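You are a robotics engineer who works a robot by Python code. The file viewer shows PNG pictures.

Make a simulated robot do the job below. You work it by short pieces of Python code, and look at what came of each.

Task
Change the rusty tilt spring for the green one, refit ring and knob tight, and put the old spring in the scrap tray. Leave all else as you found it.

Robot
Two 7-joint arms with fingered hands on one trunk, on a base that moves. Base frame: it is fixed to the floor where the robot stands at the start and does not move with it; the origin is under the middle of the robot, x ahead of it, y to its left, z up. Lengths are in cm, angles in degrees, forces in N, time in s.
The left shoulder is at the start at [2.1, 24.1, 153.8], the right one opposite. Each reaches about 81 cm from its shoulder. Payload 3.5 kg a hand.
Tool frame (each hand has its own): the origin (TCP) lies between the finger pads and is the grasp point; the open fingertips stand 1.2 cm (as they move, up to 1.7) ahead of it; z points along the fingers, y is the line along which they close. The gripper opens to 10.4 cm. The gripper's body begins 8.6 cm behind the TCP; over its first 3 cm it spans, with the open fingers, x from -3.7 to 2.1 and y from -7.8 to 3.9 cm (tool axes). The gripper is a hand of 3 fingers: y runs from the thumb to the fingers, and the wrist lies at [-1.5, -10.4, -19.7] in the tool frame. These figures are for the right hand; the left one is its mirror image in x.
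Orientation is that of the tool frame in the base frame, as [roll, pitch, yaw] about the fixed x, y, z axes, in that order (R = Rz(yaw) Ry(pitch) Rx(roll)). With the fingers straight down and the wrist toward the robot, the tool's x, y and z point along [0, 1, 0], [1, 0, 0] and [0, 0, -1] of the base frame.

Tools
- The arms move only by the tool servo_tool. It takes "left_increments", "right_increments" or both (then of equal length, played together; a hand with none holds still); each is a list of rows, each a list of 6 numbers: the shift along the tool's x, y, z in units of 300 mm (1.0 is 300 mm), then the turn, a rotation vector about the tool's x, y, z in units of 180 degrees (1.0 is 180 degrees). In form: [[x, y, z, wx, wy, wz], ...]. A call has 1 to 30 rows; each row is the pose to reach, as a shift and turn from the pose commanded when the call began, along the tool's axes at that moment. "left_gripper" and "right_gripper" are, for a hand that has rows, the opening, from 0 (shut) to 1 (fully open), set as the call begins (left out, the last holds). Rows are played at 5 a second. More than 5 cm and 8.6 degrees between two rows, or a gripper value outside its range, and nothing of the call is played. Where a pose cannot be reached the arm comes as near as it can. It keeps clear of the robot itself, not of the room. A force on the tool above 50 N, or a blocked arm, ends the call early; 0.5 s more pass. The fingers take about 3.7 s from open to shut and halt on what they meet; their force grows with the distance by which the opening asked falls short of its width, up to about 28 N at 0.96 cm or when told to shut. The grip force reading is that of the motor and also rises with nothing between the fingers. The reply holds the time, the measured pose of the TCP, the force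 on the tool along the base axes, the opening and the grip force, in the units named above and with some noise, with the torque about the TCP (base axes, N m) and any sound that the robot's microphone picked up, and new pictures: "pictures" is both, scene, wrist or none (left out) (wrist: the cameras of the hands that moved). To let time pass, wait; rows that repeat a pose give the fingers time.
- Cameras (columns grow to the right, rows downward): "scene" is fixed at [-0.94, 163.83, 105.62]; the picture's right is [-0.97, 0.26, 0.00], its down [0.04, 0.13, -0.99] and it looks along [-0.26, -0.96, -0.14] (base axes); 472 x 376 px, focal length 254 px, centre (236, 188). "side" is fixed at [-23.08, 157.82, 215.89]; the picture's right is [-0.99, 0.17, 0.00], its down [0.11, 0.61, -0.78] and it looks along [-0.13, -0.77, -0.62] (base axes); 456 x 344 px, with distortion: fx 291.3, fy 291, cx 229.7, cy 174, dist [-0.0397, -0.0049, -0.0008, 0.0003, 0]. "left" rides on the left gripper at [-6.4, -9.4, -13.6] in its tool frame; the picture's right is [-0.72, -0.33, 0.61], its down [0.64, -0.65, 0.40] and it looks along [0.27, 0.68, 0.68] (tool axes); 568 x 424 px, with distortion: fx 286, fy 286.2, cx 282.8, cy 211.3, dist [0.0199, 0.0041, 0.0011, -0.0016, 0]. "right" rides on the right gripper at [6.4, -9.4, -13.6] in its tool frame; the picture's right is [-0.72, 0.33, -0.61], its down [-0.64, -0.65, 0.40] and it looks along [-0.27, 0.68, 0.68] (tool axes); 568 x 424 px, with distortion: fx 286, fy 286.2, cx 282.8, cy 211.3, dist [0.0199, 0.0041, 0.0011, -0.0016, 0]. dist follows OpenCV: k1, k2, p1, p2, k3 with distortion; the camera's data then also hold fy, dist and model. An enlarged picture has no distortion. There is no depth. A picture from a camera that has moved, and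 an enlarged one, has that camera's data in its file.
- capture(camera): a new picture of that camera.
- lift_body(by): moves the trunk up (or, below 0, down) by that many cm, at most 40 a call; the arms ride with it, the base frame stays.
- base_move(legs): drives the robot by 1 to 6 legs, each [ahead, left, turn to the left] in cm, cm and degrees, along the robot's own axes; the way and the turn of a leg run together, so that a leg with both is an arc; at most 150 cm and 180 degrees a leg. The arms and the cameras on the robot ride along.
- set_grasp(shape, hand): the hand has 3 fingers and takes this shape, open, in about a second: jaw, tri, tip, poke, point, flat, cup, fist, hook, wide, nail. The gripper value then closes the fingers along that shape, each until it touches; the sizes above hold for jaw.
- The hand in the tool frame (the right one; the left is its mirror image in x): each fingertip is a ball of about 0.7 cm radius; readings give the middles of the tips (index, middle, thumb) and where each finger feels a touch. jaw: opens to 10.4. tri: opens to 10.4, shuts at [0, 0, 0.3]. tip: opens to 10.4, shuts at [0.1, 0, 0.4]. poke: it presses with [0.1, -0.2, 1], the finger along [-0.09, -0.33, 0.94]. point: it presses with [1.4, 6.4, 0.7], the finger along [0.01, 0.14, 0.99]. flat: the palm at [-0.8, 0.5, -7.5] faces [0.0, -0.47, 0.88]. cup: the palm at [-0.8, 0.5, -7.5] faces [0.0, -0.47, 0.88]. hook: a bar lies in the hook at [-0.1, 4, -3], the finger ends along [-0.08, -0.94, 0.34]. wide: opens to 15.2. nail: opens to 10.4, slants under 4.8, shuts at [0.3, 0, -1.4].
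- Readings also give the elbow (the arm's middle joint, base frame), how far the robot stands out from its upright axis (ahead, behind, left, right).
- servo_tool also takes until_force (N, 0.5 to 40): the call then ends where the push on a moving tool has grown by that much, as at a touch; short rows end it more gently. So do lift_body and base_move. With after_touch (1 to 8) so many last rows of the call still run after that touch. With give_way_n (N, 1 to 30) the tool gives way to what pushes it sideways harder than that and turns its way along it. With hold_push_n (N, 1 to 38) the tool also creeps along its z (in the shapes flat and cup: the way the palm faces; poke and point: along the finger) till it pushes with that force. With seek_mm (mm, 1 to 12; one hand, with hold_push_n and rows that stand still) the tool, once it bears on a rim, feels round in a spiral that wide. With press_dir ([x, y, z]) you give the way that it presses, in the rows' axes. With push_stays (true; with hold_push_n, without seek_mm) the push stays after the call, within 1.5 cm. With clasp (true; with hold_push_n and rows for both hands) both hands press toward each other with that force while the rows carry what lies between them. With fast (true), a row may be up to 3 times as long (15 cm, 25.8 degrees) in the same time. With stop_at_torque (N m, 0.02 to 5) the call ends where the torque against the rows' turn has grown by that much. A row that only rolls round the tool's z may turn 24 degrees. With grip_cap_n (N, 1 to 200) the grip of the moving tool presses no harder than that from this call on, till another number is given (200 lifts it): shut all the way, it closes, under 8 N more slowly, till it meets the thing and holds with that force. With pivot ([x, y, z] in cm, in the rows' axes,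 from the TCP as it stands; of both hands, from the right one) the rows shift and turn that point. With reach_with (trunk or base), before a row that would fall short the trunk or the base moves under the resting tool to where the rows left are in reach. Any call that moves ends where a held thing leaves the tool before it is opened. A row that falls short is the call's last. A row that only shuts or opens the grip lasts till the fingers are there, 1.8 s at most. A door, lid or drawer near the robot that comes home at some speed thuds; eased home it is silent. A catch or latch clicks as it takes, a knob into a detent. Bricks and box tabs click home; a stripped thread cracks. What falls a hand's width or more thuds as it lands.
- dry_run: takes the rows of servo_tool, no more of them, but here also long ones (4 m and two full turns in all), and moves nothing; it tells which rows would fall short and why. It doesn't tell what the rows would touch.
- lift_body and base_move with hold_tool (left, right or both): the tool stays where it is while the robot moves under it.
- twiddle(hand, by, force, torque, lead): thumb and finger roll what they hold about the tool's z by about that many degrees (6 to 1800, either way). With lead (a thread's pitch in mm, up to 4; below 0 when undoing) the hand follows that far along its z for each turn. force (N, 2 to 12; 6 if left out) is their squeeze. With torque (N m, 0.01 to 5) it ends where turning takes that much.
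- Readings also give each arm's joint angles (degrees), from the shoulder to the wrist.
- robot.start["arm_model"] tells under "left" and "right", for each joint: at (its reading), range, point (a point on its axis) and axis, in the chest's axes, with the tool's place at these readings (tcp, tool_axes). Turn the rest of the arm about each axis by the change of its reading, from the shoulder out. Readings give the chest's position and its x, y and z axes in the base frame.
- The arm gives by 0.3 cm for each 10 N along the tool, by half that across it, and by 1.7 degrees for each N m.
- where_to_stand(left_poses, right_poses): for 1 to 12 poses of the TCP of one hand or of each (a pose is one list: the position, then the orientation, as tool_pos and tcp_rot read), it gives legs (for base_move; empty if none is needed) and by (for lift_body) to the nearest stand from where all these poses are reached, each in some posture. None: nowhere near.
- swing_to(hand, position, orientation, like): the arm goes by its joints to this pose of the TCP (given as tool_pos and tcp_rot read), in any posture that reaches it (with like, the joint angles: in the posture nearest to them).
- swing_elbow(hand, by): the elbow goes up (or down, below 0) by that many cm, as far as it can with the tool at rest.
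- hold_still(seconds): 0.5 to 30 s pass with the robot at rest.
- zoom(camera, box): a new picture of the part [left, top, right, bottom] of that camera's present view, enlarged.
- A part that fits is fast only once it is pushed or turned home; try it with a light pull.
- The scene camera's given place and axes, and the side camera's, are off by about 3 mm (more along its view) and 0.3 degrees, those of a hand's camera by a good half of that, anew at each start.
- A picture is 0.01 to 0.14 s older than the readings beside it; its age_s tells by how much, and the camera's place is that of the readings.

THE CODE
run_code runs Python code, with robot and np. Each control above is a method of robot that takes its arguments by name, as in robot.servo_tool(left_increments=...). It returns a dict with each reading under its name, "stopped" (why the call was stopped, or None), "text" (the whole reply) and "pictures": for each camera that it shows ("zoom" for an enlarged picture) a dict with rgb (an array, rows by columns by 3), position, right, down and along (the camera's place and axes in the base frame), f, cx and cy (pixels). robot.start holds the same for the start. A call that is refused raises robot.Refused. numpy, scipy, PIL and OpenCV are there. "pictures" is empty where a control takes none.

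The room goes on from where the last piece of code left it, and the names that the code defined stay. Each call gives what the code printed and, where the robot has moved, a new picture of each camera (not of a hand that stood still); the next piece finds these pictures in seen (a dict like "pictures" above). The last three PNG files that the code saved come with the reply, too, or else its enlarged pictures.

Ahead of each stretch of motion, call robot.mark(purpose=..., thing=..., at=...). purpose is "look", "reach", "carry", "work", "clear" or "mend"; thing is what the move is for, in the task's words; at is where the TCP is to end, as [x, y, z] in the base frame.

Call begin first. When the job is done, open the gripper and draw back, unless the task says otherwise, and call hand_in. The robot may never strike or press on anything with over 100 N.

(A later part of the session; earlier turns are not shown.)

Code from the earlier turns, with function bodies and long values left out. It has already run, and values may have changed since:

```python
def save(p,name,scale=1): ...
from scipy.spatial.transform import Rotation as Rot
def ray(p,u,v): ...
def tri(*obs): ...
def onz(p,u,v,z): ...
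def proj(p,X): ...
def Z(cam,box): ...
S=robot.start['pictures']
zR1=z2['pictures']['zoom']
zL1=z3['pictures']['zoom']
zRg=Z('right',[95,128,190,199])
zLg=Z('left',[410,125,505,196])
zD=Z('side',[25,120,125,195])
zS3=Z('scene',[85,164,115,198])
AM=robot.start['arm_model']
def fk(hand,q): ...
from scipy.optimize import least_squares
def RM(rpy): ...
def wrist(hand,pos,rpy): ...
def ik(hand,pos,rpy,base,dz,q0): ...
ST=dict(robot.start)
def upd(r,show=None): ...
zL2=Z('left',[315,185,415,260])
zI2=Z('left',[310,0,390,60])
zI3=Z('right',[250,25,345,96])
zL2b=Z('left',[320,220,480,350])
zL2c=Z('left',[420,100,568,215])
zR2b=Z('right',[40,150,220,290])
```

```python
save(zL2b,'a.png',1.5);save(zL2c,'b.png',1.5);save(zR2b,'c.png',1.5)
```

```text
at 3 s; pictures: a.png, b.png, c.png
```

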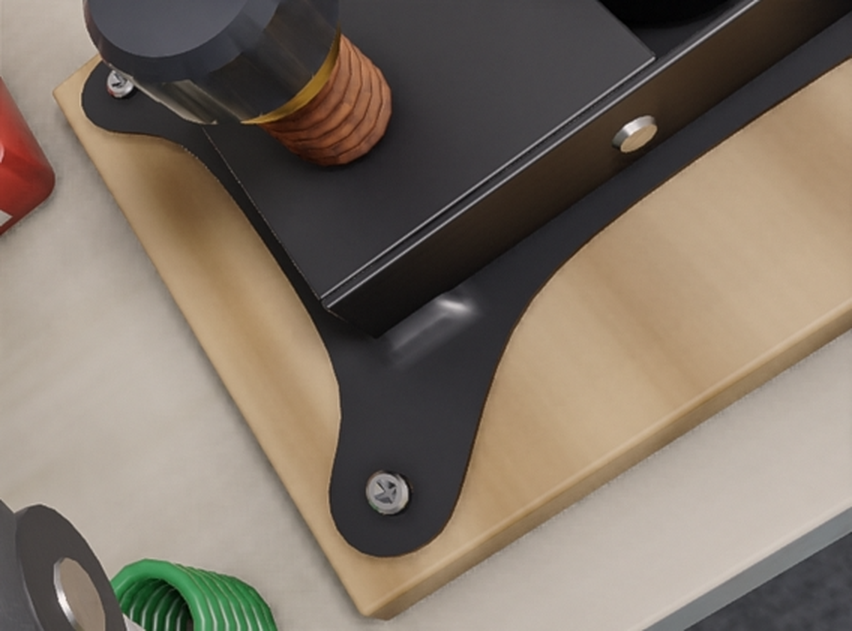

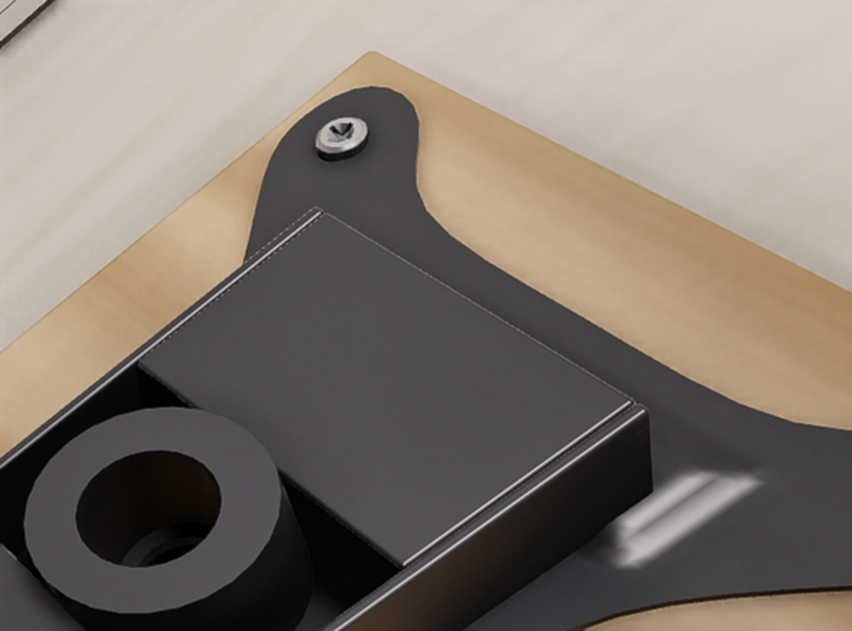

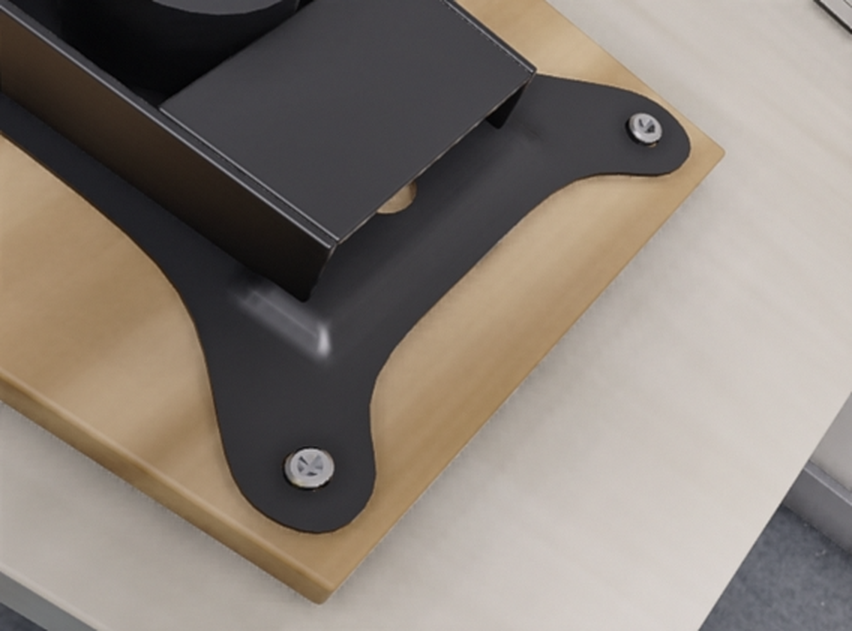

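```python
print('knob top',tri((zR1,358,146),(zL2,281/1.5,241/1.5)),tri((zL2,281/1.5,241/1.5),(zS3,404/2,112/2)),tri((zR1,358,146),(zL2,281/1.5,241/1.5),(zS3,404/2,112/2),(zD,619/2,324/2)))
print('screw FL',tri((zL1,118,278),(zL2,187/1.5,436/1.5)),'box corner',tri((zL1,340,329),(zL2b,327/1.5,308/1.5)))
print('screw FR',tri((zL2c,341/1.5,133/1.5),(zR2b,646/1.5,126/1.5)),'box corner R',tri((zL2c,646/1.5,410/1.5),(zR2b,332/1.5,248/1.5)))
from scipy.spatial.transform import Slerp
CMD={}
def sync(h): CMD[h]=(np.array(ST[h+'_tool_pos'],float),RM(ST[h+'_tcp_rot']))
sync('left');sync('right')
def DN(yaw): return RM([180,0,yaw])
def path(h,wps,step=3.5,astep=7.5):
    p0,R0=CMD[h];out=[]
    for w in wps:
        p1=np.array(w[0],float);R1=R0 if w[1] is None else (DN(w[1]) if np.isscalar(w[1]) else w[1])
        st=w[2] if len(w)>2 else step
        rv=Rot.from_matrix(R0.T@R1).as_rotvec()
        n=max(1,int(np.ceil(np.linalg.norm(p1-p0)/st-1e-6)),int(np.ceil(np.degrees(np.linalg.norm(rv))/astep-1e-6)))
        for i in range(1,n+1): out.append((p0+(p1-p0)*i/n,R0@Rot.from_rotvec(rv*i/n).as_matrix()))
        p0,R0=p1,R1
    return out
def rows(h,poses):
    p0,R0=CMD[h]
    return [[float(x) for x in np.r_[R0.T@(p-p0)/30,Rot.from_matrix(R0.T@R).as_rotvec()/np.pi]] for p,R in poses]
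def play(left=None,right=None,dry=False,quiet=False,**kw):
    P={h:list(x) for h,x in(('left',left),('right',right)) if x}
    n=max(len(x) for x in P.values())
    for h in P: P[h]+= [P[h][-1]]*(n-len(P[h]))
    a={h+'_increments':rows(h,P[h]) for h in P}
    if dry:
        r=robot.dry_run(**a);print(n,'rows:',r['text']);return r
    r=robot.servo_tool(**a,**kw)
    for h in P:
        upd(r,None if quiet and not r['stopped'] else h)
        if r['stopped']: sync(h)
        else: CMD[h]=P[h][-1]
    return r
pl=path('left',[([44,-12,101],60)],step=2.2); pr=path('right',[([47,-34.7,99],70)],step=3)
print(len(pl),len(pr))
play(pl,pr,dry=True)
```

```text
knob top (array([ 47.79, -34.84,  92.97]), [0.03, 0.03]) (array([ 47.06, -34.77,  94.15]), [0.11, 0.11]) (array([ 47.3 , -34.7 ,  93.84]), [0.39, 0.15, 0.41, 0.52])
screw FL (array([ 55.66, -31.07,  80.77]), [0.05, 0.05]) box corner (array([ 44.02, -30.71,  84.09]), [0.12, 0.12])
screw FR (array([ 50.22, -55.4 ,  80.89]), [0.14, 0.14]) box corner R (array([ 39.62, -50.08,  84.12]), [0.14, 0.14])
9 11
11 rows: every row is in reach
left fingertips at the last pose, as now bent (base frame): [[48.6, -15.3, 100.8], [49.6, -13.9, 100.7], [38.8, -9.0, 100.9]]
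right fingertips at the last pose, as now bent (base frame): [[52.6, -36.1, 98.7], [52.1, -37.7, 98.6], [41.4, -32.6, 98.8]]
at 3 s; pictures: scene, side
```

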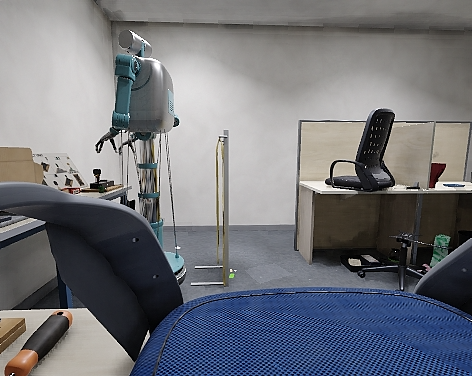

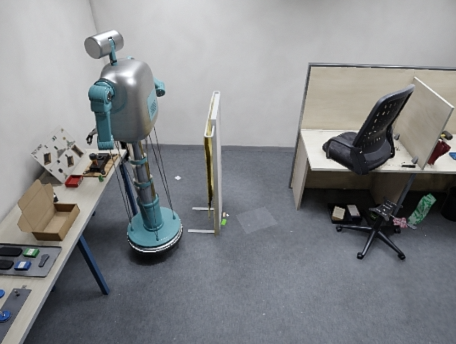

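```python
robot.mark(purpose='reach',thing='knob',at=[47.1,-34.75,99])
pl=path('left',[([45,-12,101],45)],step=2.2); pr=path('right',[([47.1,-34.75,99],70)],step=3)
r=play(pl,pr,left_gripper=0.58,right_gripper=0.7)
r=upd(robot.lift_body(by=-18,hold_tool='both'),'all')
```

```text
t 5.5 stopped None | tool_pos=[44.92, -11.75, 101.03] tcp_rot=[179.9, 0.1, 45.3] contact_force=[0.3, 0.8, 0.5] ft_torque=[-0.01, 0.0, 0.01] width=6.07 gripper_force=0.1
    left_fingertips: [[-0.58, 3.66, 0.38], [1.14, 3.73, 0.42], [-0.04, -3.9, 0.24]]
    left joints allow a turn about the tool's z of: [40.0, -110.0]
t 5.5 stopped None | tool_pos=[47.04, -34.52, 99.14] tcp_rot=[180.0, 0.3, 70.0] contact_force=[0.8, -0.3, -0.3] ft_torque=[0.0, 0.02, 0.02] width=7.26 gripper_force=0.1
    right_fingertips: [[0.6, 4.33, 0.44], [-1.16, 4.35, 0.35], [0.01, -4.43, 0.31]]
    right joints allow a turn about the tool's z of: [20.0, -150.0]
time: 8.8
left_tool_pos: [44.88, -11.86, 101.12]
left_tcp_rot: [179.9, 0.0, 45.3]
left_contact_force: [0.3, 0.7, 0.7]
left_ft_torque: [0.0, -0.03, -0.02]
left_width: 6.07
left_gripper_force: 0.1
left_shape: jaw
left_fingertips: [[-0.58, 3.66, 0.38], [1.14, 3.73, 0.42], [-0.04, -3.9, 0.24]]
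left_joint angles: [29.0, 57.3, -63.2, 142.6, 22.2, -68.7, 46.3]
left_elbow: [35.17, 24.59, 120.05]
right_tool_pos: [47.21, -34.6, 99.25]
right_tcp_rot: [179.9, 0.1, 69.8]
right_contact_force: [0.0, 0.1, -1.2]
right_ft_torque: [0.0, -0.01, 0.0]
right_width: 7.26
right_gripper_force: 0.0
right_shape: jaw
right_fingertips: [[0.6, 4.33, 0.44], [-1.16, 4.35, 0.35], [0.01, -4.43, 0.31]]
right_joint angles: [9.4, 5.1, -41.4, 121.6, -19.4, -98.4, 43.4]
right_elbow: [16.33, -45.94, 106.36]
trunk travel left (down, up): [-45.2, 30.2]
robot x, y, heading: [12.53, -19.69, -12.1]
stands out: [44.4, 24.0, 55.0, 32.1]
chest position: [13.52, -20.03, 135.78]
chest axes: [[0.9764, -0.2128, -0.0379], [0.2129, 0.9771, 0.0], [0.037, -0.0081, 0.9993]]
at 9 s; pictures: scene, right, left, side
```

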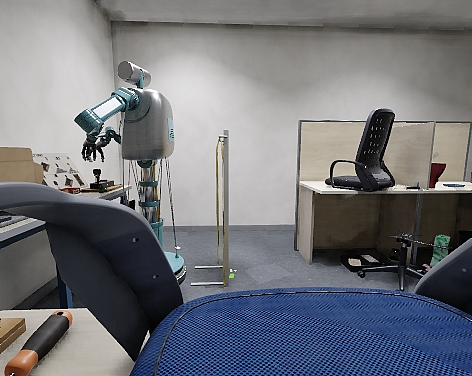

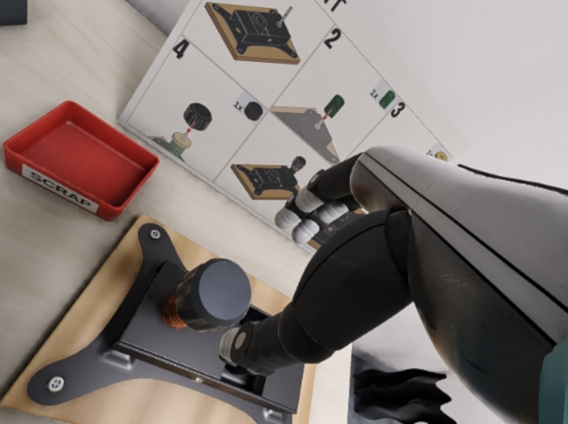

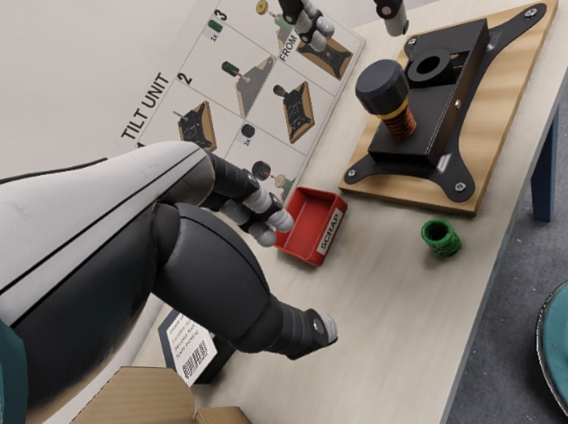

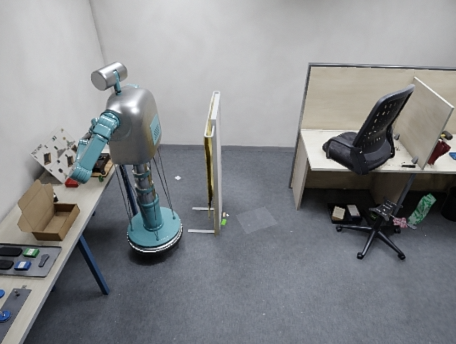

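```python
S2=dict(seen)
zR3=Z('right',[125,215,285,340]); zL3=Z('left',[335,25,445,145]); zL3b=Z('left',[335,135,490,265]);
save(zR3,'a.png',2);save(zL3,'b.png',2);save(zL3b,'c.png',2)
zR3b=Z('right',[10,315,150,424])
```

```text
at 9 s; pictures: a.png, b.png, c.png
```

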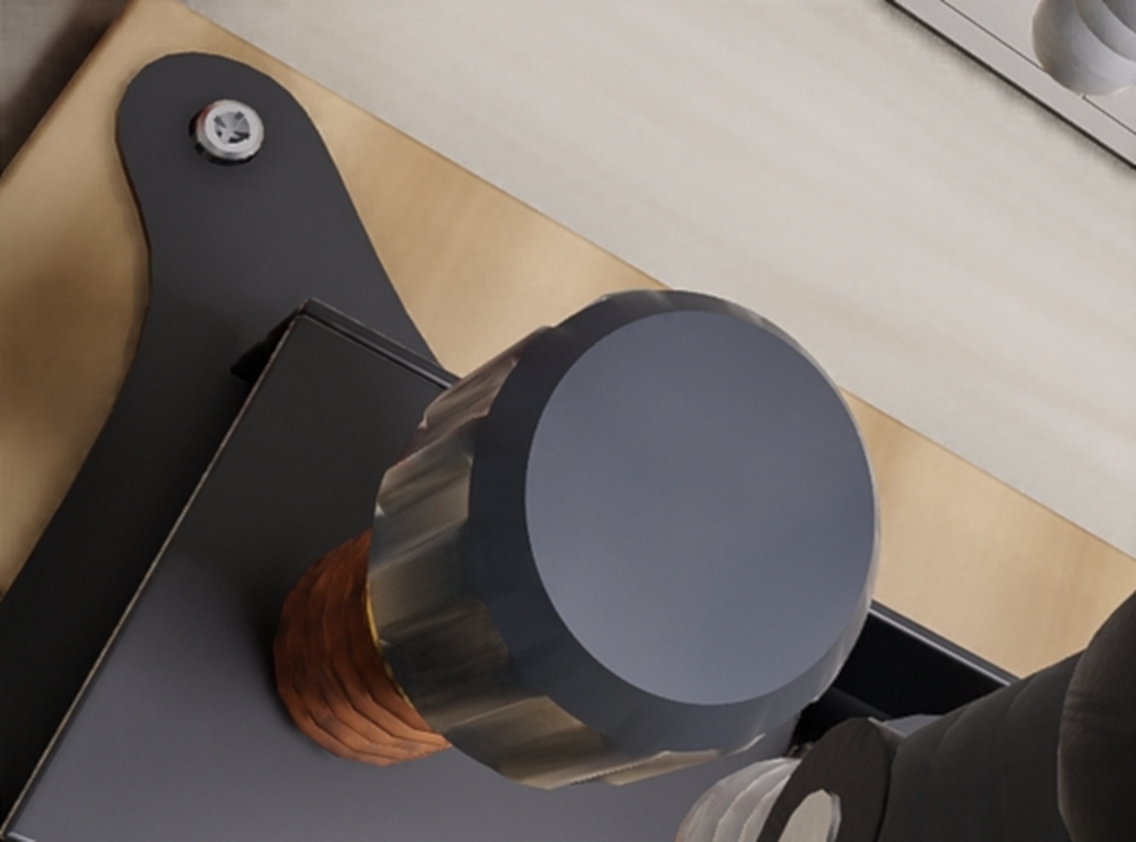

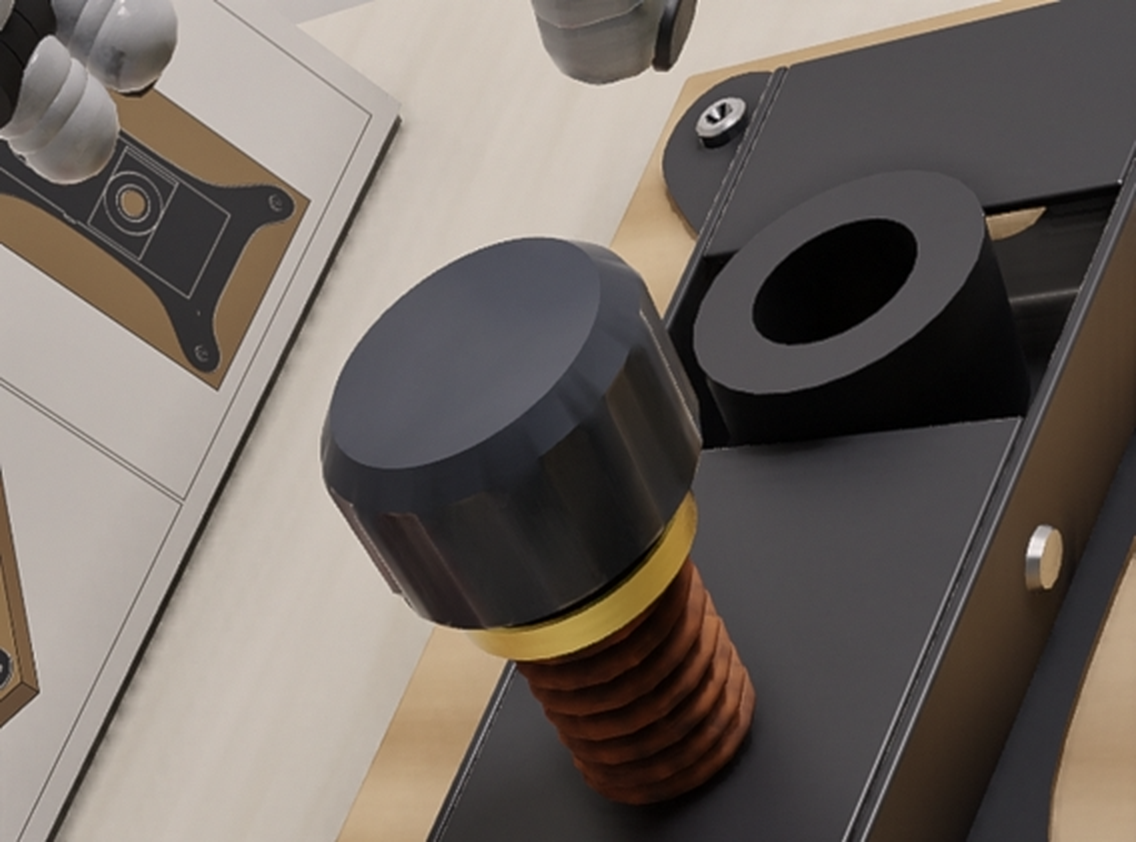

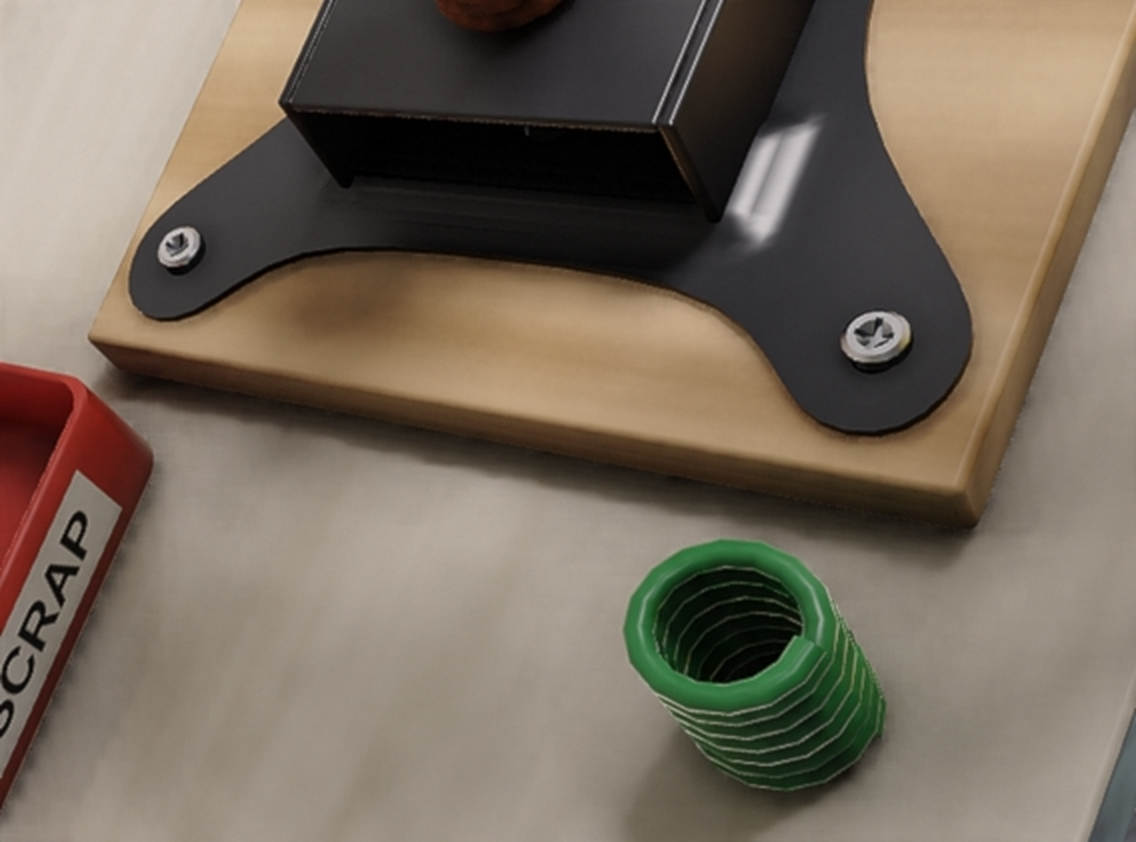

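```python
OBS=[]
def ob(name,cam,p,u,v,s=1,w=1): OBS.append((name,cam,p,u/s,v/s,w))
ob('knob','right',zR1,358,146);ob('knob','left',zL2,281,241,1.5);ob('knob','scene',zS3,404,112,2);ob('knob','side',zD,619,324,2)
ob('knob','right',zR3,700,507,2);ob('knob','left',zL3,465,353,2)
ob('sFL','right',zR1,164,144);ob('sFL','left',zL1,118,278);ob('sFL','left',zL2,187,436,1.5);ob('sFL','right',zR3,232,127,2);ob('sFL','left',zL3b,178,245,2);ob('sFL','scene',zS3,103,545,2);ob('sFL','side',zD,551,482,2)
ob('sNL','left',zL2b,386,492,1.5);ob('sNL','left',zL3b,875,333,2);ob('sNL','scene',zS3,595,542,2);ob('sNL','side',zD,723,486,2);ob('sNL','right',S2['right'],56,383.5,1,0.5);ob('sNL','right',S['right'],172,200.5,1,0.5);ob('sNL','left',S['left'],510,130.5,1,0.5)
ob('sFR','left',zL2c,341,133,1.5);ob('sFR','right',zR2b,646,126,1.5);ob('sFR','left',zL3,720,116,2)
ob('bN','right',zR1,43,278);ob('bN','left',zL1,341,330);ob('bN','left',zL2b,327,309,1.5);ob('bN','left',zL3b,671,126,2);ob('bN','scene',zS3,511,430,2)
ob('bF','right',zR1,194,176);ob('bF','left',zL1,200,219);ob('bF','right',zR3,311,298,2);ob('bF','left',zL3b,279,103,2);ob('bF','scene',zS3,240,431,2)
ob('green','right',zRg,423,247,1.5);ob('green','left',zLg,399,243,1.5);ob('green','left',zL3b,730,626,2);ob('green','scene',zS3,497,505,2,0.5)
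ob('wire','right',zRg,350,272,1.5);ob('wire','left',zLg,440,301,1.5);ob('wire','left',zL3b,809,643,2)
CIRC={'knob':2.05,'green':1.45}
def corr(p,e):
    B=np.stack([p['right'],p['down'],p['along']],1);B2=B@Rot.from_rotvec(np.radians(e[3:6])).as_matrix()
    q=dict(p);q['position']=np.array(p['position'])+B@e[:3];q['right'],q['down'],q['along']=B2.T;return q
def circ(c,r,n=48):
    a=np.linspace(0,2*np.pi,n,endpoint=False);return np.array(c)+np.stack([r*np.cos(a),r*np.sin(a),0*a],1)
def bundle():
    global CE,PT
    names=sorted({o[0] for o in OBS});cams=['left','right','scene','side']
    views=sorted({(o[1],tuple(np.round(o[2]['position']/2))) for o in OBS if o[1] in('left','right')})
    X0=[tri(*[(o[2],o[3],o[4]) for o in OBS if o[0]==n])[0] for n in names]
    def f(x,ret=False):
        E=x[:24].reshape(4,6);V=x[24:24+6*len(views)].reshape(-1,6);X=x[24+6*len(views):].reshape(-1,3);res=[]
        for n,c,p,u,v,w in OBS:
            e=E[cams.index(c)].copy()
            if c in('left','right'): e+=V[views.index((c,tuple(np.round(p['position']/2))))]
            q=corr(p,e);P=X[names.index(n)]
            if n in CIRC:
                uv=proj(q,circ(P,CIRC[n]));uv=(uv.max(0)+uv.min(0))/2
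            else: uv=proj(q,P)[0]
            res+=list((uv-[u,v])/p['f']/(0.001 if c in('left','right') else 0.0005)*w)
        pri=np.r_[E[0]/[.17,.17,.25,.17,.17,.17],E[1]/[.17,.17,.25,.17,.17,.17],E[2]/[.3,.3,.5,.3,.3,.3],E[3]/[.3,.3,.5,.3,.3,.3],(V/[.05,.05,.05,.06,.06,.06]).ravel()]
        return np.r_[res,pri]
    s=least_squares(f,np.r_[np.zeros(24+6*len(views)),np.ravel(X0)])
    C=np.sqrt(np.diag(np.linalg.inv(s.jac.T@s.jac)))
    CE={c:s.x[6*i:6*i+6] for i,c in enumerate(cams)};k=24+6*len(views)
    PT={n:s.x[k+3*i:k+3*i+3] for i,n in enumerate(names)}
    print('rms',np.sqrt(np.mean(s.fun[:2*len(OBS)]**2)).round(2))
    for c in cams: print(c,CE[c].round(2))
    for i,n in enumerate(names): print(n,PT[n].round(2),C[k+3*i:k+3*i+3].round(2))
bundle()
def C(cam,p): return corr(p,CE[cam])
q=C('scene',zS3)
def ony(p,u,v,y):
    o,d=ray(p,u,v);return (o+d*(y-o[1])/d[1]).round(2)
for n,v in [('knob top',112),('cyl top',130),('cyl bot',212),('ring top',238),('ring bot',261),('spring bot',411)]: print(n,ony(q,412/2,v/2,PT['knob'][1]))
```

```text
rms 0.56
left [ 0.09  0.08  0.05  0.22 -0.01  0.04]
right [ 0.24 -0.09  0.24  0.09  0.02  0.01]
scene [-0.04  0.02  0.08 -0.06 -0.03 -0.13]
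side [ 0.02 -0.01 -0.    0.05  0.14 -0.04]
bF [ 52.05 -32.55  83.95] [0.11 0.1  0.17]
bN [ 44.05 -30.81  83.99] [0.1  0.1  0.17]
green [ 42.32 -21.6   82.82] [0.1  0.1  0.18]
knob [ 47.32 -34.83  93.79] [0.1  0.09 0.16]
sFL [ 55.79 -31.25  80.66] [0.11 0.1  0.18]
sFR [ 50.51 -55.65  80.71] [0.13 0.12 0.2 ]
sNL [ 41.15 -28.1   80.65] [0.1  0.1  0.17]
wire [ 41.05 -21.28  82.95] [0.1  0.1  0.18]
knob top [ 47.08 -34.83  93.79]
cyl top [ 47.12 -34.83  93.22]
cyl bot [ 47.29 -34.83  90.6 ]
ring top [ 47.35 -34.83  89.77]
ring bot [ 47.4  -34.83  89.04]
spring bot [ 47.72 -34.83  84.22]
at 9 s; pictures: none, as the robot has not moved
```

```python
sync('left');sync('right')
AX=np.array([47.32,-34.83])
def spin(y0,y1,z0,z1=None,da=20,ax=None):
    ax=AX if ax is None else ax
    z1=z0 if z1 is None else z1
    n=int(np.ceil(abs(y1-y0)/da-1e-6))
    return [(np.r_[ax,z0+(z1-z0)*i/n],DN(y0+(y1-y0)*i/n)) for i in range(1,n+1)]
for y0 in (40,55):
    pr=path('right',[(np.r_[AX,92.2],y0)],step=2.5)+spin(y0,250,92.2,da=10)
    play(right=pr,dry=True)
```

```text
25 rows: right hand would fall short: row 25 (row 25: joint 6, 7 at its end (1 is at the shoulder); short by 0.1 cm and 90.0 degrees; another posture of the arm reaches the last pose; with reach_with the robot looks for a place from which the rows are in reach)
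right fingertips at the last pose, as now bent (base frame): [[42.9, -34.0, 91.7], [43.5, -32.4, 91.7], [51.3, -36.4, 91.8]]
23 rows: right hand would fall short: row 23 (row 23: joint 6, 7 at its end (1 is at the shoulder); short by 0.1 cm and 90.0 degrees; another posture of the arm reaches the last pose; with reach_with the robot looks for a place from which the rows are in reach)
right fingertips at the last pose, as now bent (base frame): [[42.9, -34.0, 91.7], [43.5, -32.4, 91.7], [51.3, -36.4, 91.8]]
at 9 s; pictures: scene, side
```

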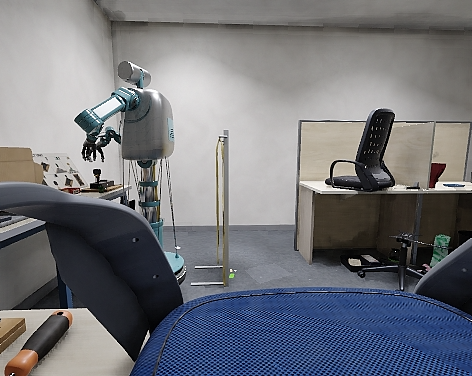

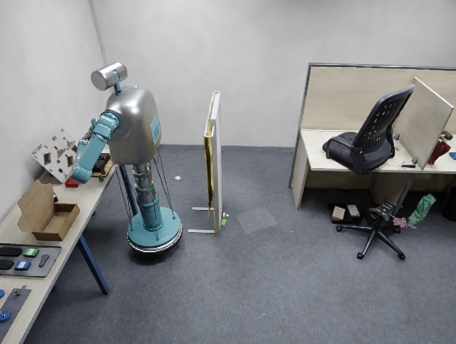

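```python
def rows(h,poses):
    p0,R0=CMD[h];out=[];prev=np.zeros(3)
    for p,R in poses:
        rv=Rot.from_matrix(R0.T@R).as_rotvec();a=np.linalg.norm(rv)
        if a>1e-6:
            alt=rv*(a-2*np.pi)/a
            if np.linalg.norm(alt-prev)<np.linalg.norm(rv-prev): rv=alt
        prev=rv;out.append([float(x) for x in np.r_[R0.T@(p-p0)/30,rv/np.pi]])
    return out
robot.mark(purpose='reach',thing='knob',at=[47.32,-34.83,92.2])
r=play(right=path('right',[(np.r_[AX,96],55),(np.r_[AX,92.2],50)],step=1.6),right_gripper=0.64)
r=play(right=[CMD['right']]*4,right_gripper=0.0,grip_cap_n=22)
```

```text
t 10.3 stopped None | tool_pos=[47.13, -34.72, 92.14] tcp_rot=[-179.7, 0.1, 49.9] contact_force=[-0.2, 0.3, 0.4] ft_torque=[-0.02, 0.02, 0.0] width=6.6 gripper_force=0.1
    right_fingertips: [[0.61, 3.96, 0.41], [-1.06, 3.97, 0.42], [0.0, -4.09, 0.25]]
    right joints allow a turn about the tool's z of: [0.0, -270.0]
t 12.7 stopped None | tool_pos=[47.26, -34.83, 92.07] tcp_rot=[-179.6, 0.2, 50.1] contact_force=[0.3, -0.7, 1.1] ft_torque=[-0.03, -0.02, 0.01] width=3.96 gripper_force=15.4
    right_mean force: [0.33, -0.36, 0.21]
    right_fingertips: [[0.6, 3.03, 0.46], [-1.08, 2.62, 0.39], [0.03, -2.75, 0.3]]
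    right_touch: [[0.45, 2.6, 0.39], [-1.1, 2.27, 0.39], [0.07, -2.4, 0.33]]
    right joints allow a turn about the tool's z of: [0.0, -270.0]
at 13 s; pictures: scene, right, side
```

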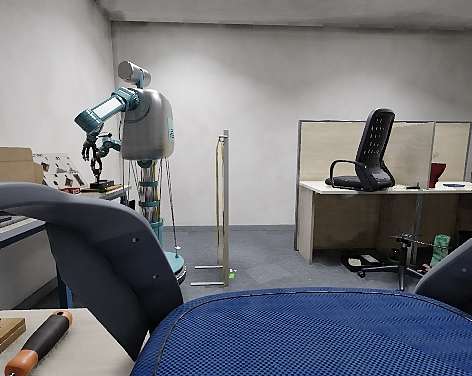

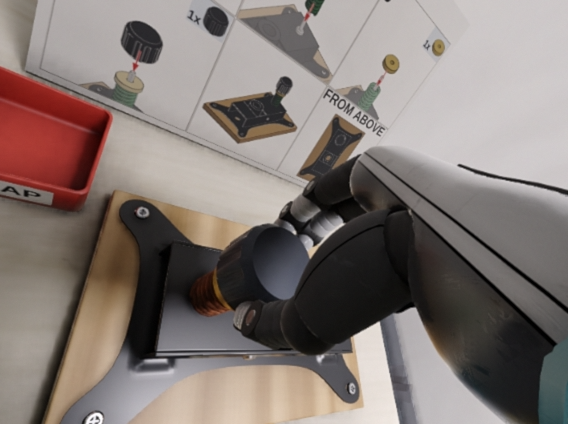

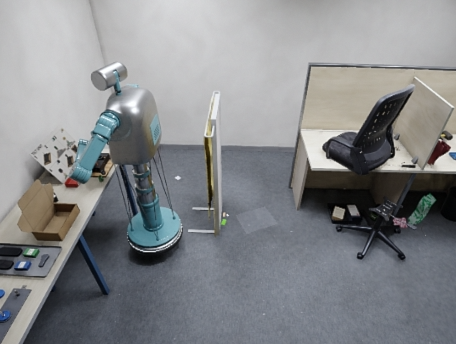

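```python
KB=[335,25,445,145]
ref0=Z('left',KB); refS=Z('scene',[85,160,115,194])
robot.mark(purpose='work',thing='knob',at=[47.32,-34.83,92.2])
r=play(right=spin(50,80,92.2,da=6),stop_at_torque=1.2)
z=Z('left',KB);save(np.hstack([ref0['rgb'],z['rgb']]),'a.png',1.3)
```

```text
t 14.2 stopped None | tool_pos=[47.21, -34.97, 92.19] tcp_rot=[-179.8, 0.0, 80.1] contact_force=[0.9, -1.8, 0.2] ft_torque=[0.02, 0.01, -0.02] width=3.98 gripper_force=15.6
    right_fingertips: [[0.47, 2.96, 0.4], [-1.08, 2.62, 0.39], [-0.03, -2.94, 0.26]]
    right_touch: [[0.54, 2.6, 0.41], [-1.0, 2.32, 0.46], [0.12, -2.4, 0.31]]
    right joints allow a turn about the tool's z of: [40.0, -240.0]
at 14 s; pictures: scene, right, side, a.png
```

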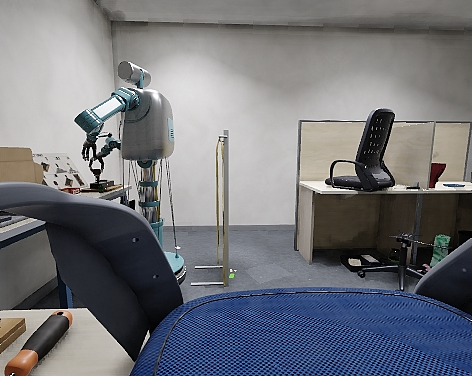

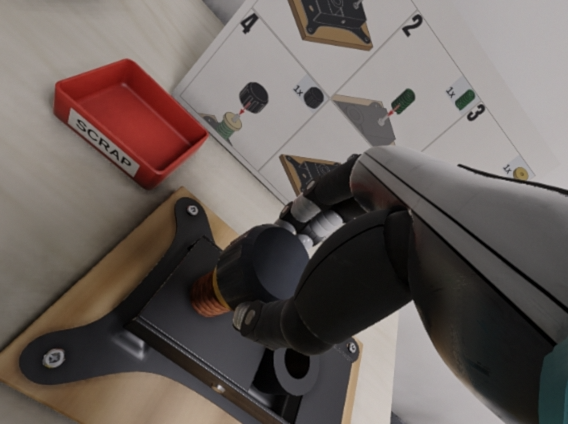

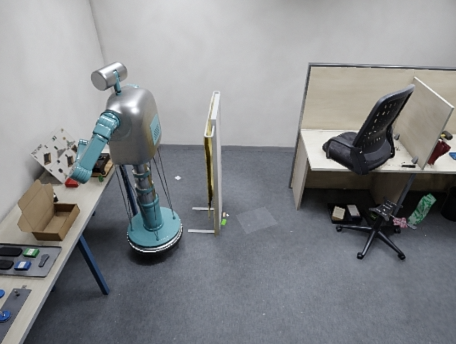

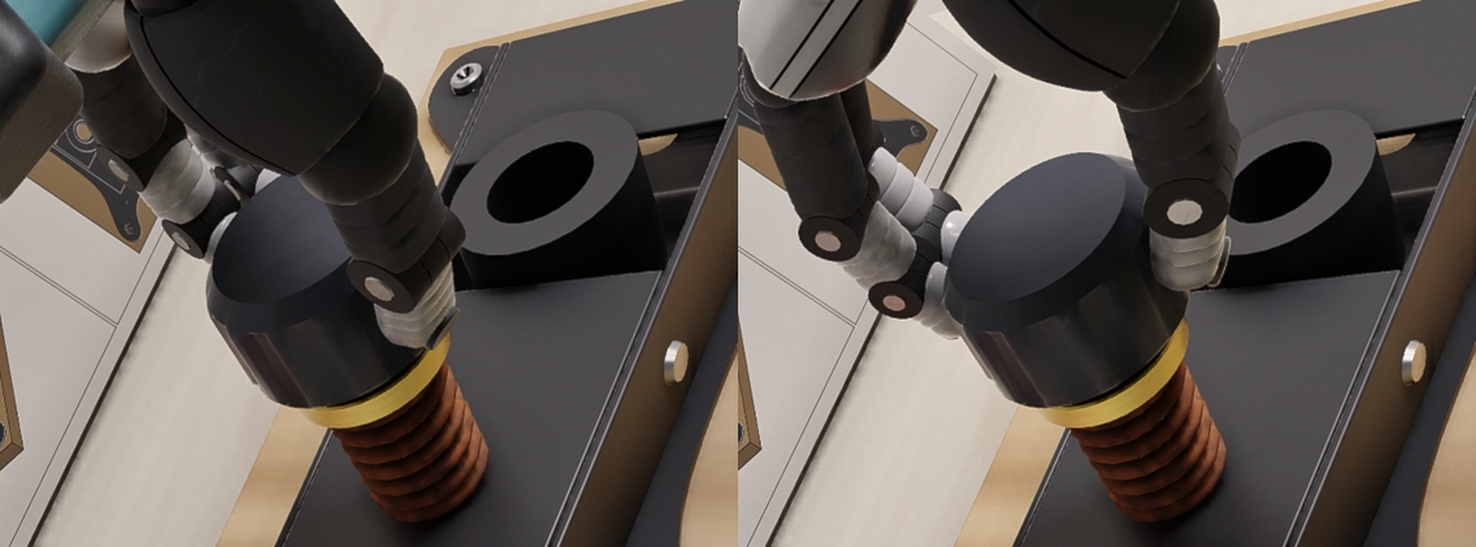

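```python
play(right=spin(80,290,92.2,da=15),dry=True)
r=play(right=spin(80,260,92.2,da=15),stop_at_torque=1.0)
print(r['right_joint angles'],r['right_elbow'])
z=Z('left',KB);save(np.hstack([ref0['rgb'],z['rgb']]),'a.png',1.3)
zs=Z('scene',[85,160,115,194]);save(np.hstack([refS['rgb'],zs['rgb']]),'b.png',1.6)
```

```text
14 rows: every row is in reach
right fingertips at the last pose, as now bent (base frame): [[44.5, -36.4, 91.7], [44.3, -34.8, 91.7], [49.9, -33.9, 91.8]]
t 17.2 stopped None | tool_pos=[47.43, -34.62, 92.05] tcp_rot=[179.8, 0.8, -99.9] contact_force=[4.2, 6.4, 0.8] ft_torque=[-0.03, -0.1, -0.02] width=3.95 gripper_force=21.9
    right_fingertips: [[0.52, 2.81, 0.45], [-1.12, 2.62, 0.44], [-0.08, -3.0, 0.33]]
    right_touch: [[0.59, 2.38, 0.44], [-0.8, 2.17, 0.4], [0.03, -2.53, 0.3]]
    right joints allow a turn about the tool's z of: [230.0, -60.0]
[59.2, 6.2, -79.7, 56.5, 86.9, -101.7, -132.2] [35.29, -49.95, 119.76]
at 17 s; pictures: scene, right, side, a.png, b.png
```

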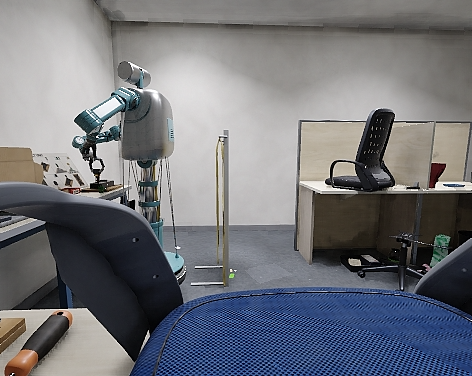

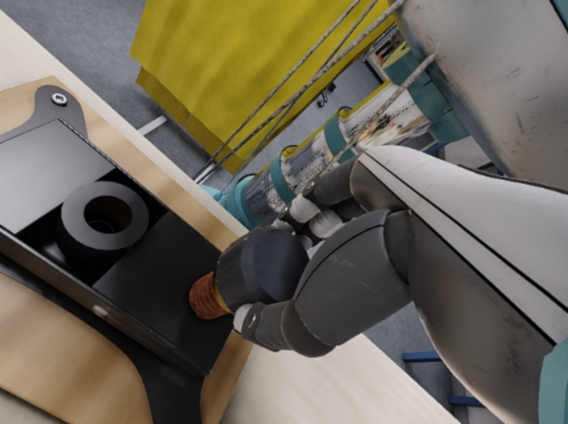

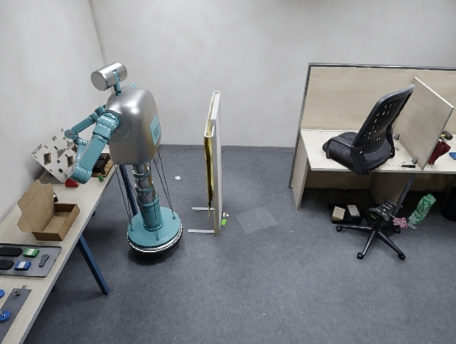

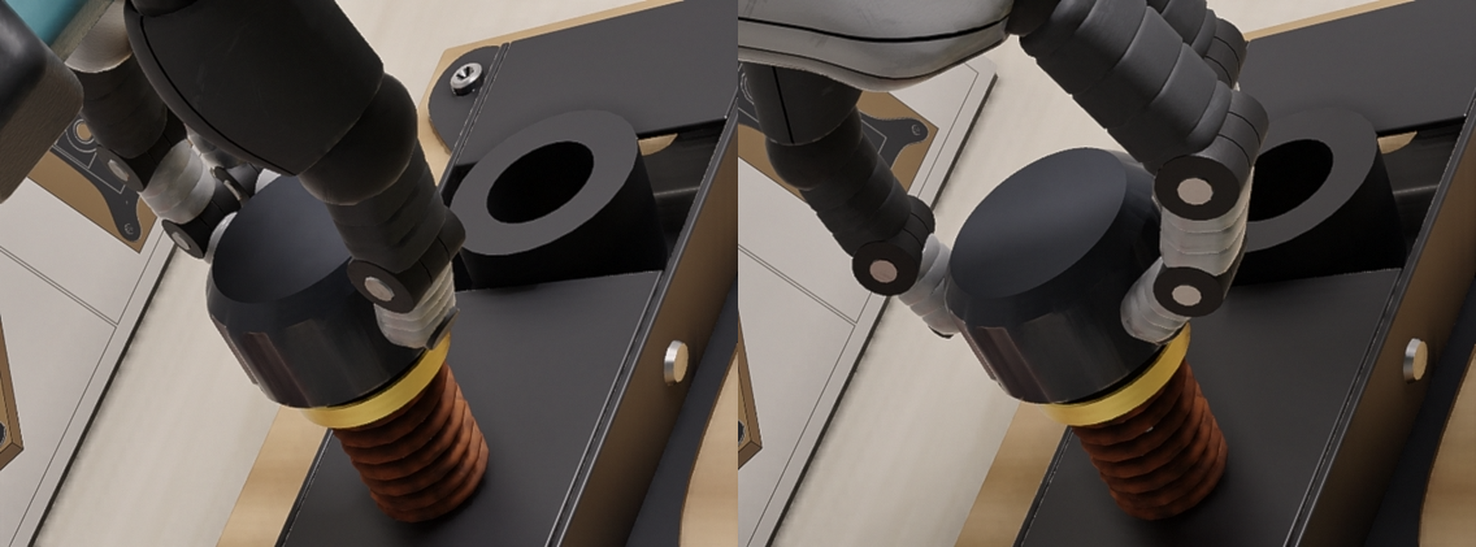

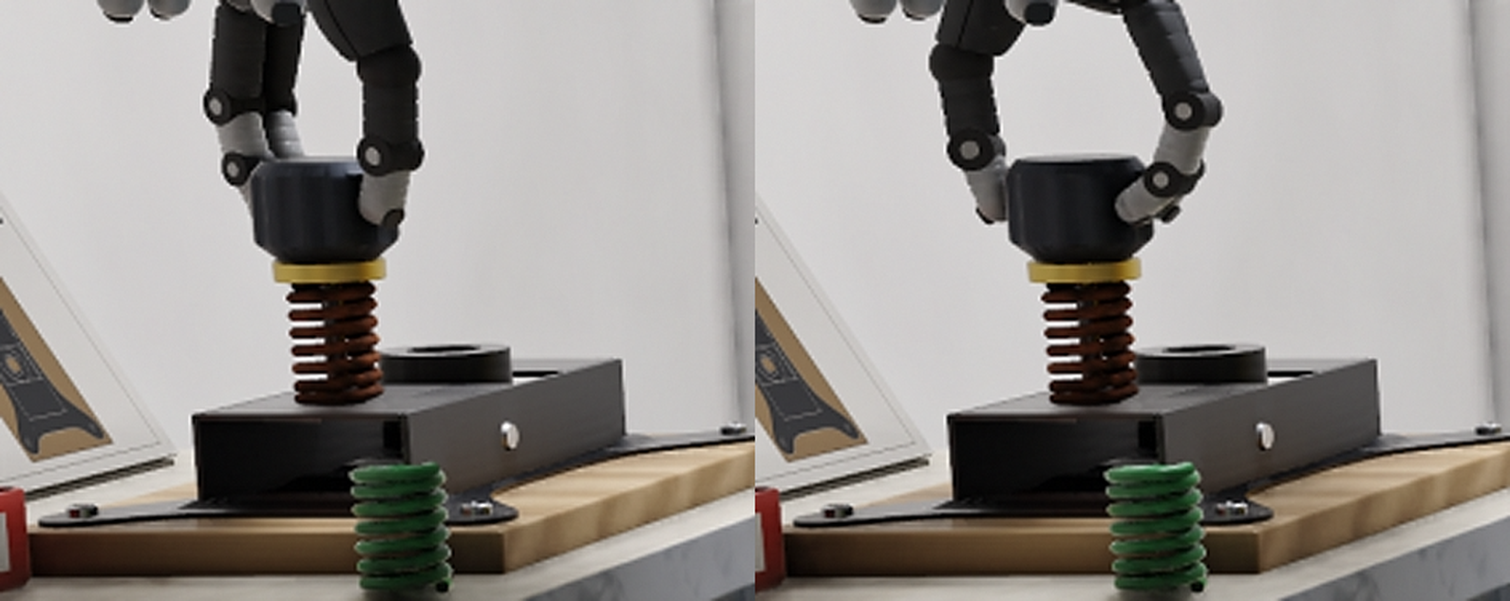

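```python
SB=[85,160,115,194]
def knobtop(zs=None,x=None,hw=0.6,z0=97.0,z1=92.5):
    zs=zs or Z('scene',SB);q=C('scene',zs)
    g=zs['rgb'].astype(float).mean(2)
    from scipy.ndimage import map_coordinates
    zz=np.arange(z0,z1,-0.01);xs=(AX[0] if x is None else x)+np.linspace(-hw,hw,9)
    prof=np.mean([map_coordinates(g,proj(q,np.c_[np.full(len(zz),xx),np.full(len(zz),AX[1]),zz])[:,::-1].T,order=1) for xx in xs],0)
    d=prof[:-10]-prof[10:];i=np.argmax(d);w=np.clip(d[max(0,i-8):i+9],0,None)**2
    return round(float((zz[5:-5][max(0,i-8):i+9]*w).sum()/w.sum()),3)
print('start',knobtop(zS3),'now',knobtop(zs))
TOP0=knobtop(zS3);turned=210;yaw=260;zc=92.2
def undo(rise=0.3,y1=290):
    global turned,yaw,zc
    top=knobtop();zc=92.2+top-TOP0
    robot.mark(purpose='work',thing='knob',at=[*map(float,AX),float(zc)])
    play(right=[CMD['right']]+spin(yaw,50,CMD['right'][0][2],zc,da=23),right_gripper=0.61,quiet=True)
    r=play(right=[CMD['right']],right_gripper=0.38,quiet=True)
    print('grip',r['time'],r['right_width'],r['right_gripper_force'],r['right_contact_force'],r.get('right_touch'))
    r=play(right=spin(50,y1,zc,zc+rise,da=20),stop_at_torque=1.0)
    turned+=y1-50;yaw=y1
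    t2=knobtop();print('turned',turned,'rise',round(t2-TOP0,3),'step',round(t2-top,3))
    return r
AX=np.array([47.35,-34.8])
r=undo()
```

```text
start 93.744 now 93.79
grip 23.0 4.17 15.2 [0.3, 0.5, 1.4] [[0.46, 2.48, 0.38], [-0.96, 2.31, 0.31], [0.11, -2.41, 0.31]]
t 25.9 stopped None | tool_pos=[47.24, -34.7, 92.47] tcp_rot=[179.8, 0.6, -69.9] contact_force=[1.0, 5.5, -2.5] ft_torque=[0.01, -0.02, -0.03] width=4.29 gripper_force=9.9
    right_fingertips: [[0.64, 2.81, 0.41], [-1.08, 2.68, 0.29], [-0.01, -3.1, 0.34]]
    right_touch: [[0.56, 2.36, 0.37], [-0.88, 2.18, 0.25], [0.03, -2.51, 0.33]]
    right joints allow a turn about the tool's z of: [270.0, -30.0]
turned 450 rise 0.134 step 0.088
at 26 s; pictures: scene, right, side, 051_zoom.png, 055_zoom.png
```

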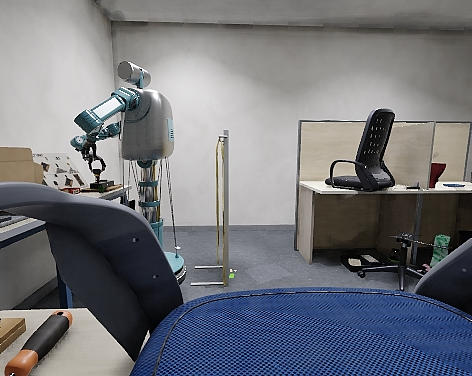

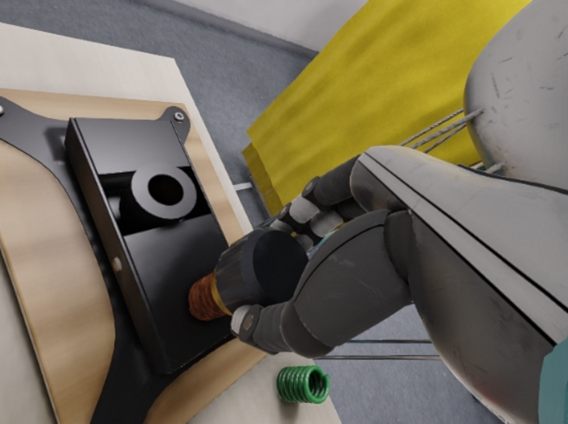

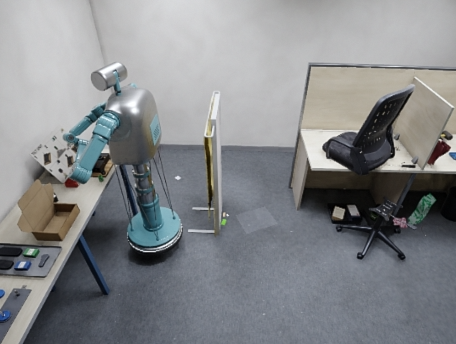

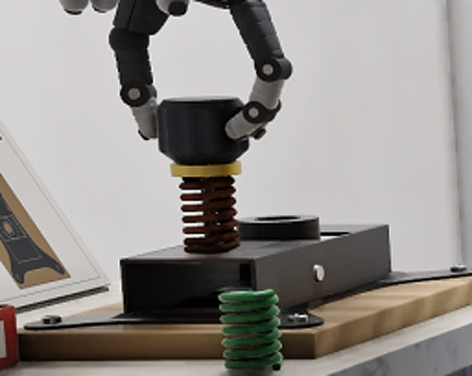

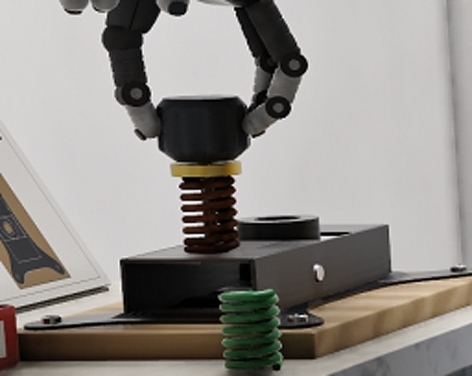

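```python
TOP0=93.717
DR=np.array([0.03,0.12])
def axy(y): return AX+DR*np.clip((y-100)/160,0,1)
def spin(y0,y1,z0,z1=None,da=20):
    z1=z0 if z1 is None else z1
    n=int(np.ceil(abs(y1-y0)/da-1e-6))
    return [(np.r_[axy(y0+(y1-y0)*i/n),z0+(z1-z0)*i/n],DN(y0+(y1-y0)*i/n)) for i in range(1,n+1)]
def run_undo(n):
    for i in range(n):
        r=undo(rise=0.33)
        if r['stopped'] or knobtop()-TOP0-turned/360*0.125>0.12 or np.linalg.norm(r['right_contact_force'])>12 or 'sound' in r['text']: print('check');break
    z=Z('left',KB);save(np.hstack([ref0['rgb'],z['rgb']]),'a.png',1.3)
run_undo(2)
```

```text
grip 32.1 4.22 10.3 [-1.6, 0.6, 0.5] [[0.63, 2.46, 0.5], [-0.91, 2.29, 0.27], [0.1, -2.39, 0.3]]
t 35.1 stopped None | tool_pos=[47.41, -34.57, 92.45] tcp_rot=[-179.8, 0.7, -70.0] contact_force=[0.0, 4.4, -3.1] ft_torque=[0.03, 0.0, -0.05] width=4.28 gripper_force=8.8
    right_fingertips: [[0.46, 2.89, 0.33], [-1.06, 2.68, 0.41], [0.07, -3.05, 0.34]]
    right_touch: [[0.44, 2.51, 0.44], [-0.97, 2.21, 0.41], [0.19, -2.51, 0.27]]
    right joints allow a turn about the tool's z of: [270.0, -30.0]
turned 690 rise 0.267 step 0.106
grip 41.0 4.15 11.7 [-0.4, 0.0, 0.3] [[0.61, 2.51, 0.45], [-0.87, 2.22, 0.45], [0.02, -2.41, 0.24]]
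t 43.9 stopped None | tool_pos=[47.3, -34.65, 92.73] tcp_rot=[179.9, 0.3, -69.8] contact_force=[0.2, 3.9, -4.9] ft_torque=[0.01, -0.02, -0.02] width=4.18 gripper_force=6.8
    right_fingertips: [[0.45, 2.79, 0.44], [-1.13, 2.62, 0.37], [0.05, -3.09, 0.28]]
    right_touch: [[0.49, 2.34, 0.35], [-0.93, 2.06, 0.41], [0.01, -2.54, 0.33]]
    right joints allow a turn about the tool's z of: [270.0, -30.0]
turned 930 rise 0.347 step 0.08
at 44 s; pictures: scene, side, a.png
```

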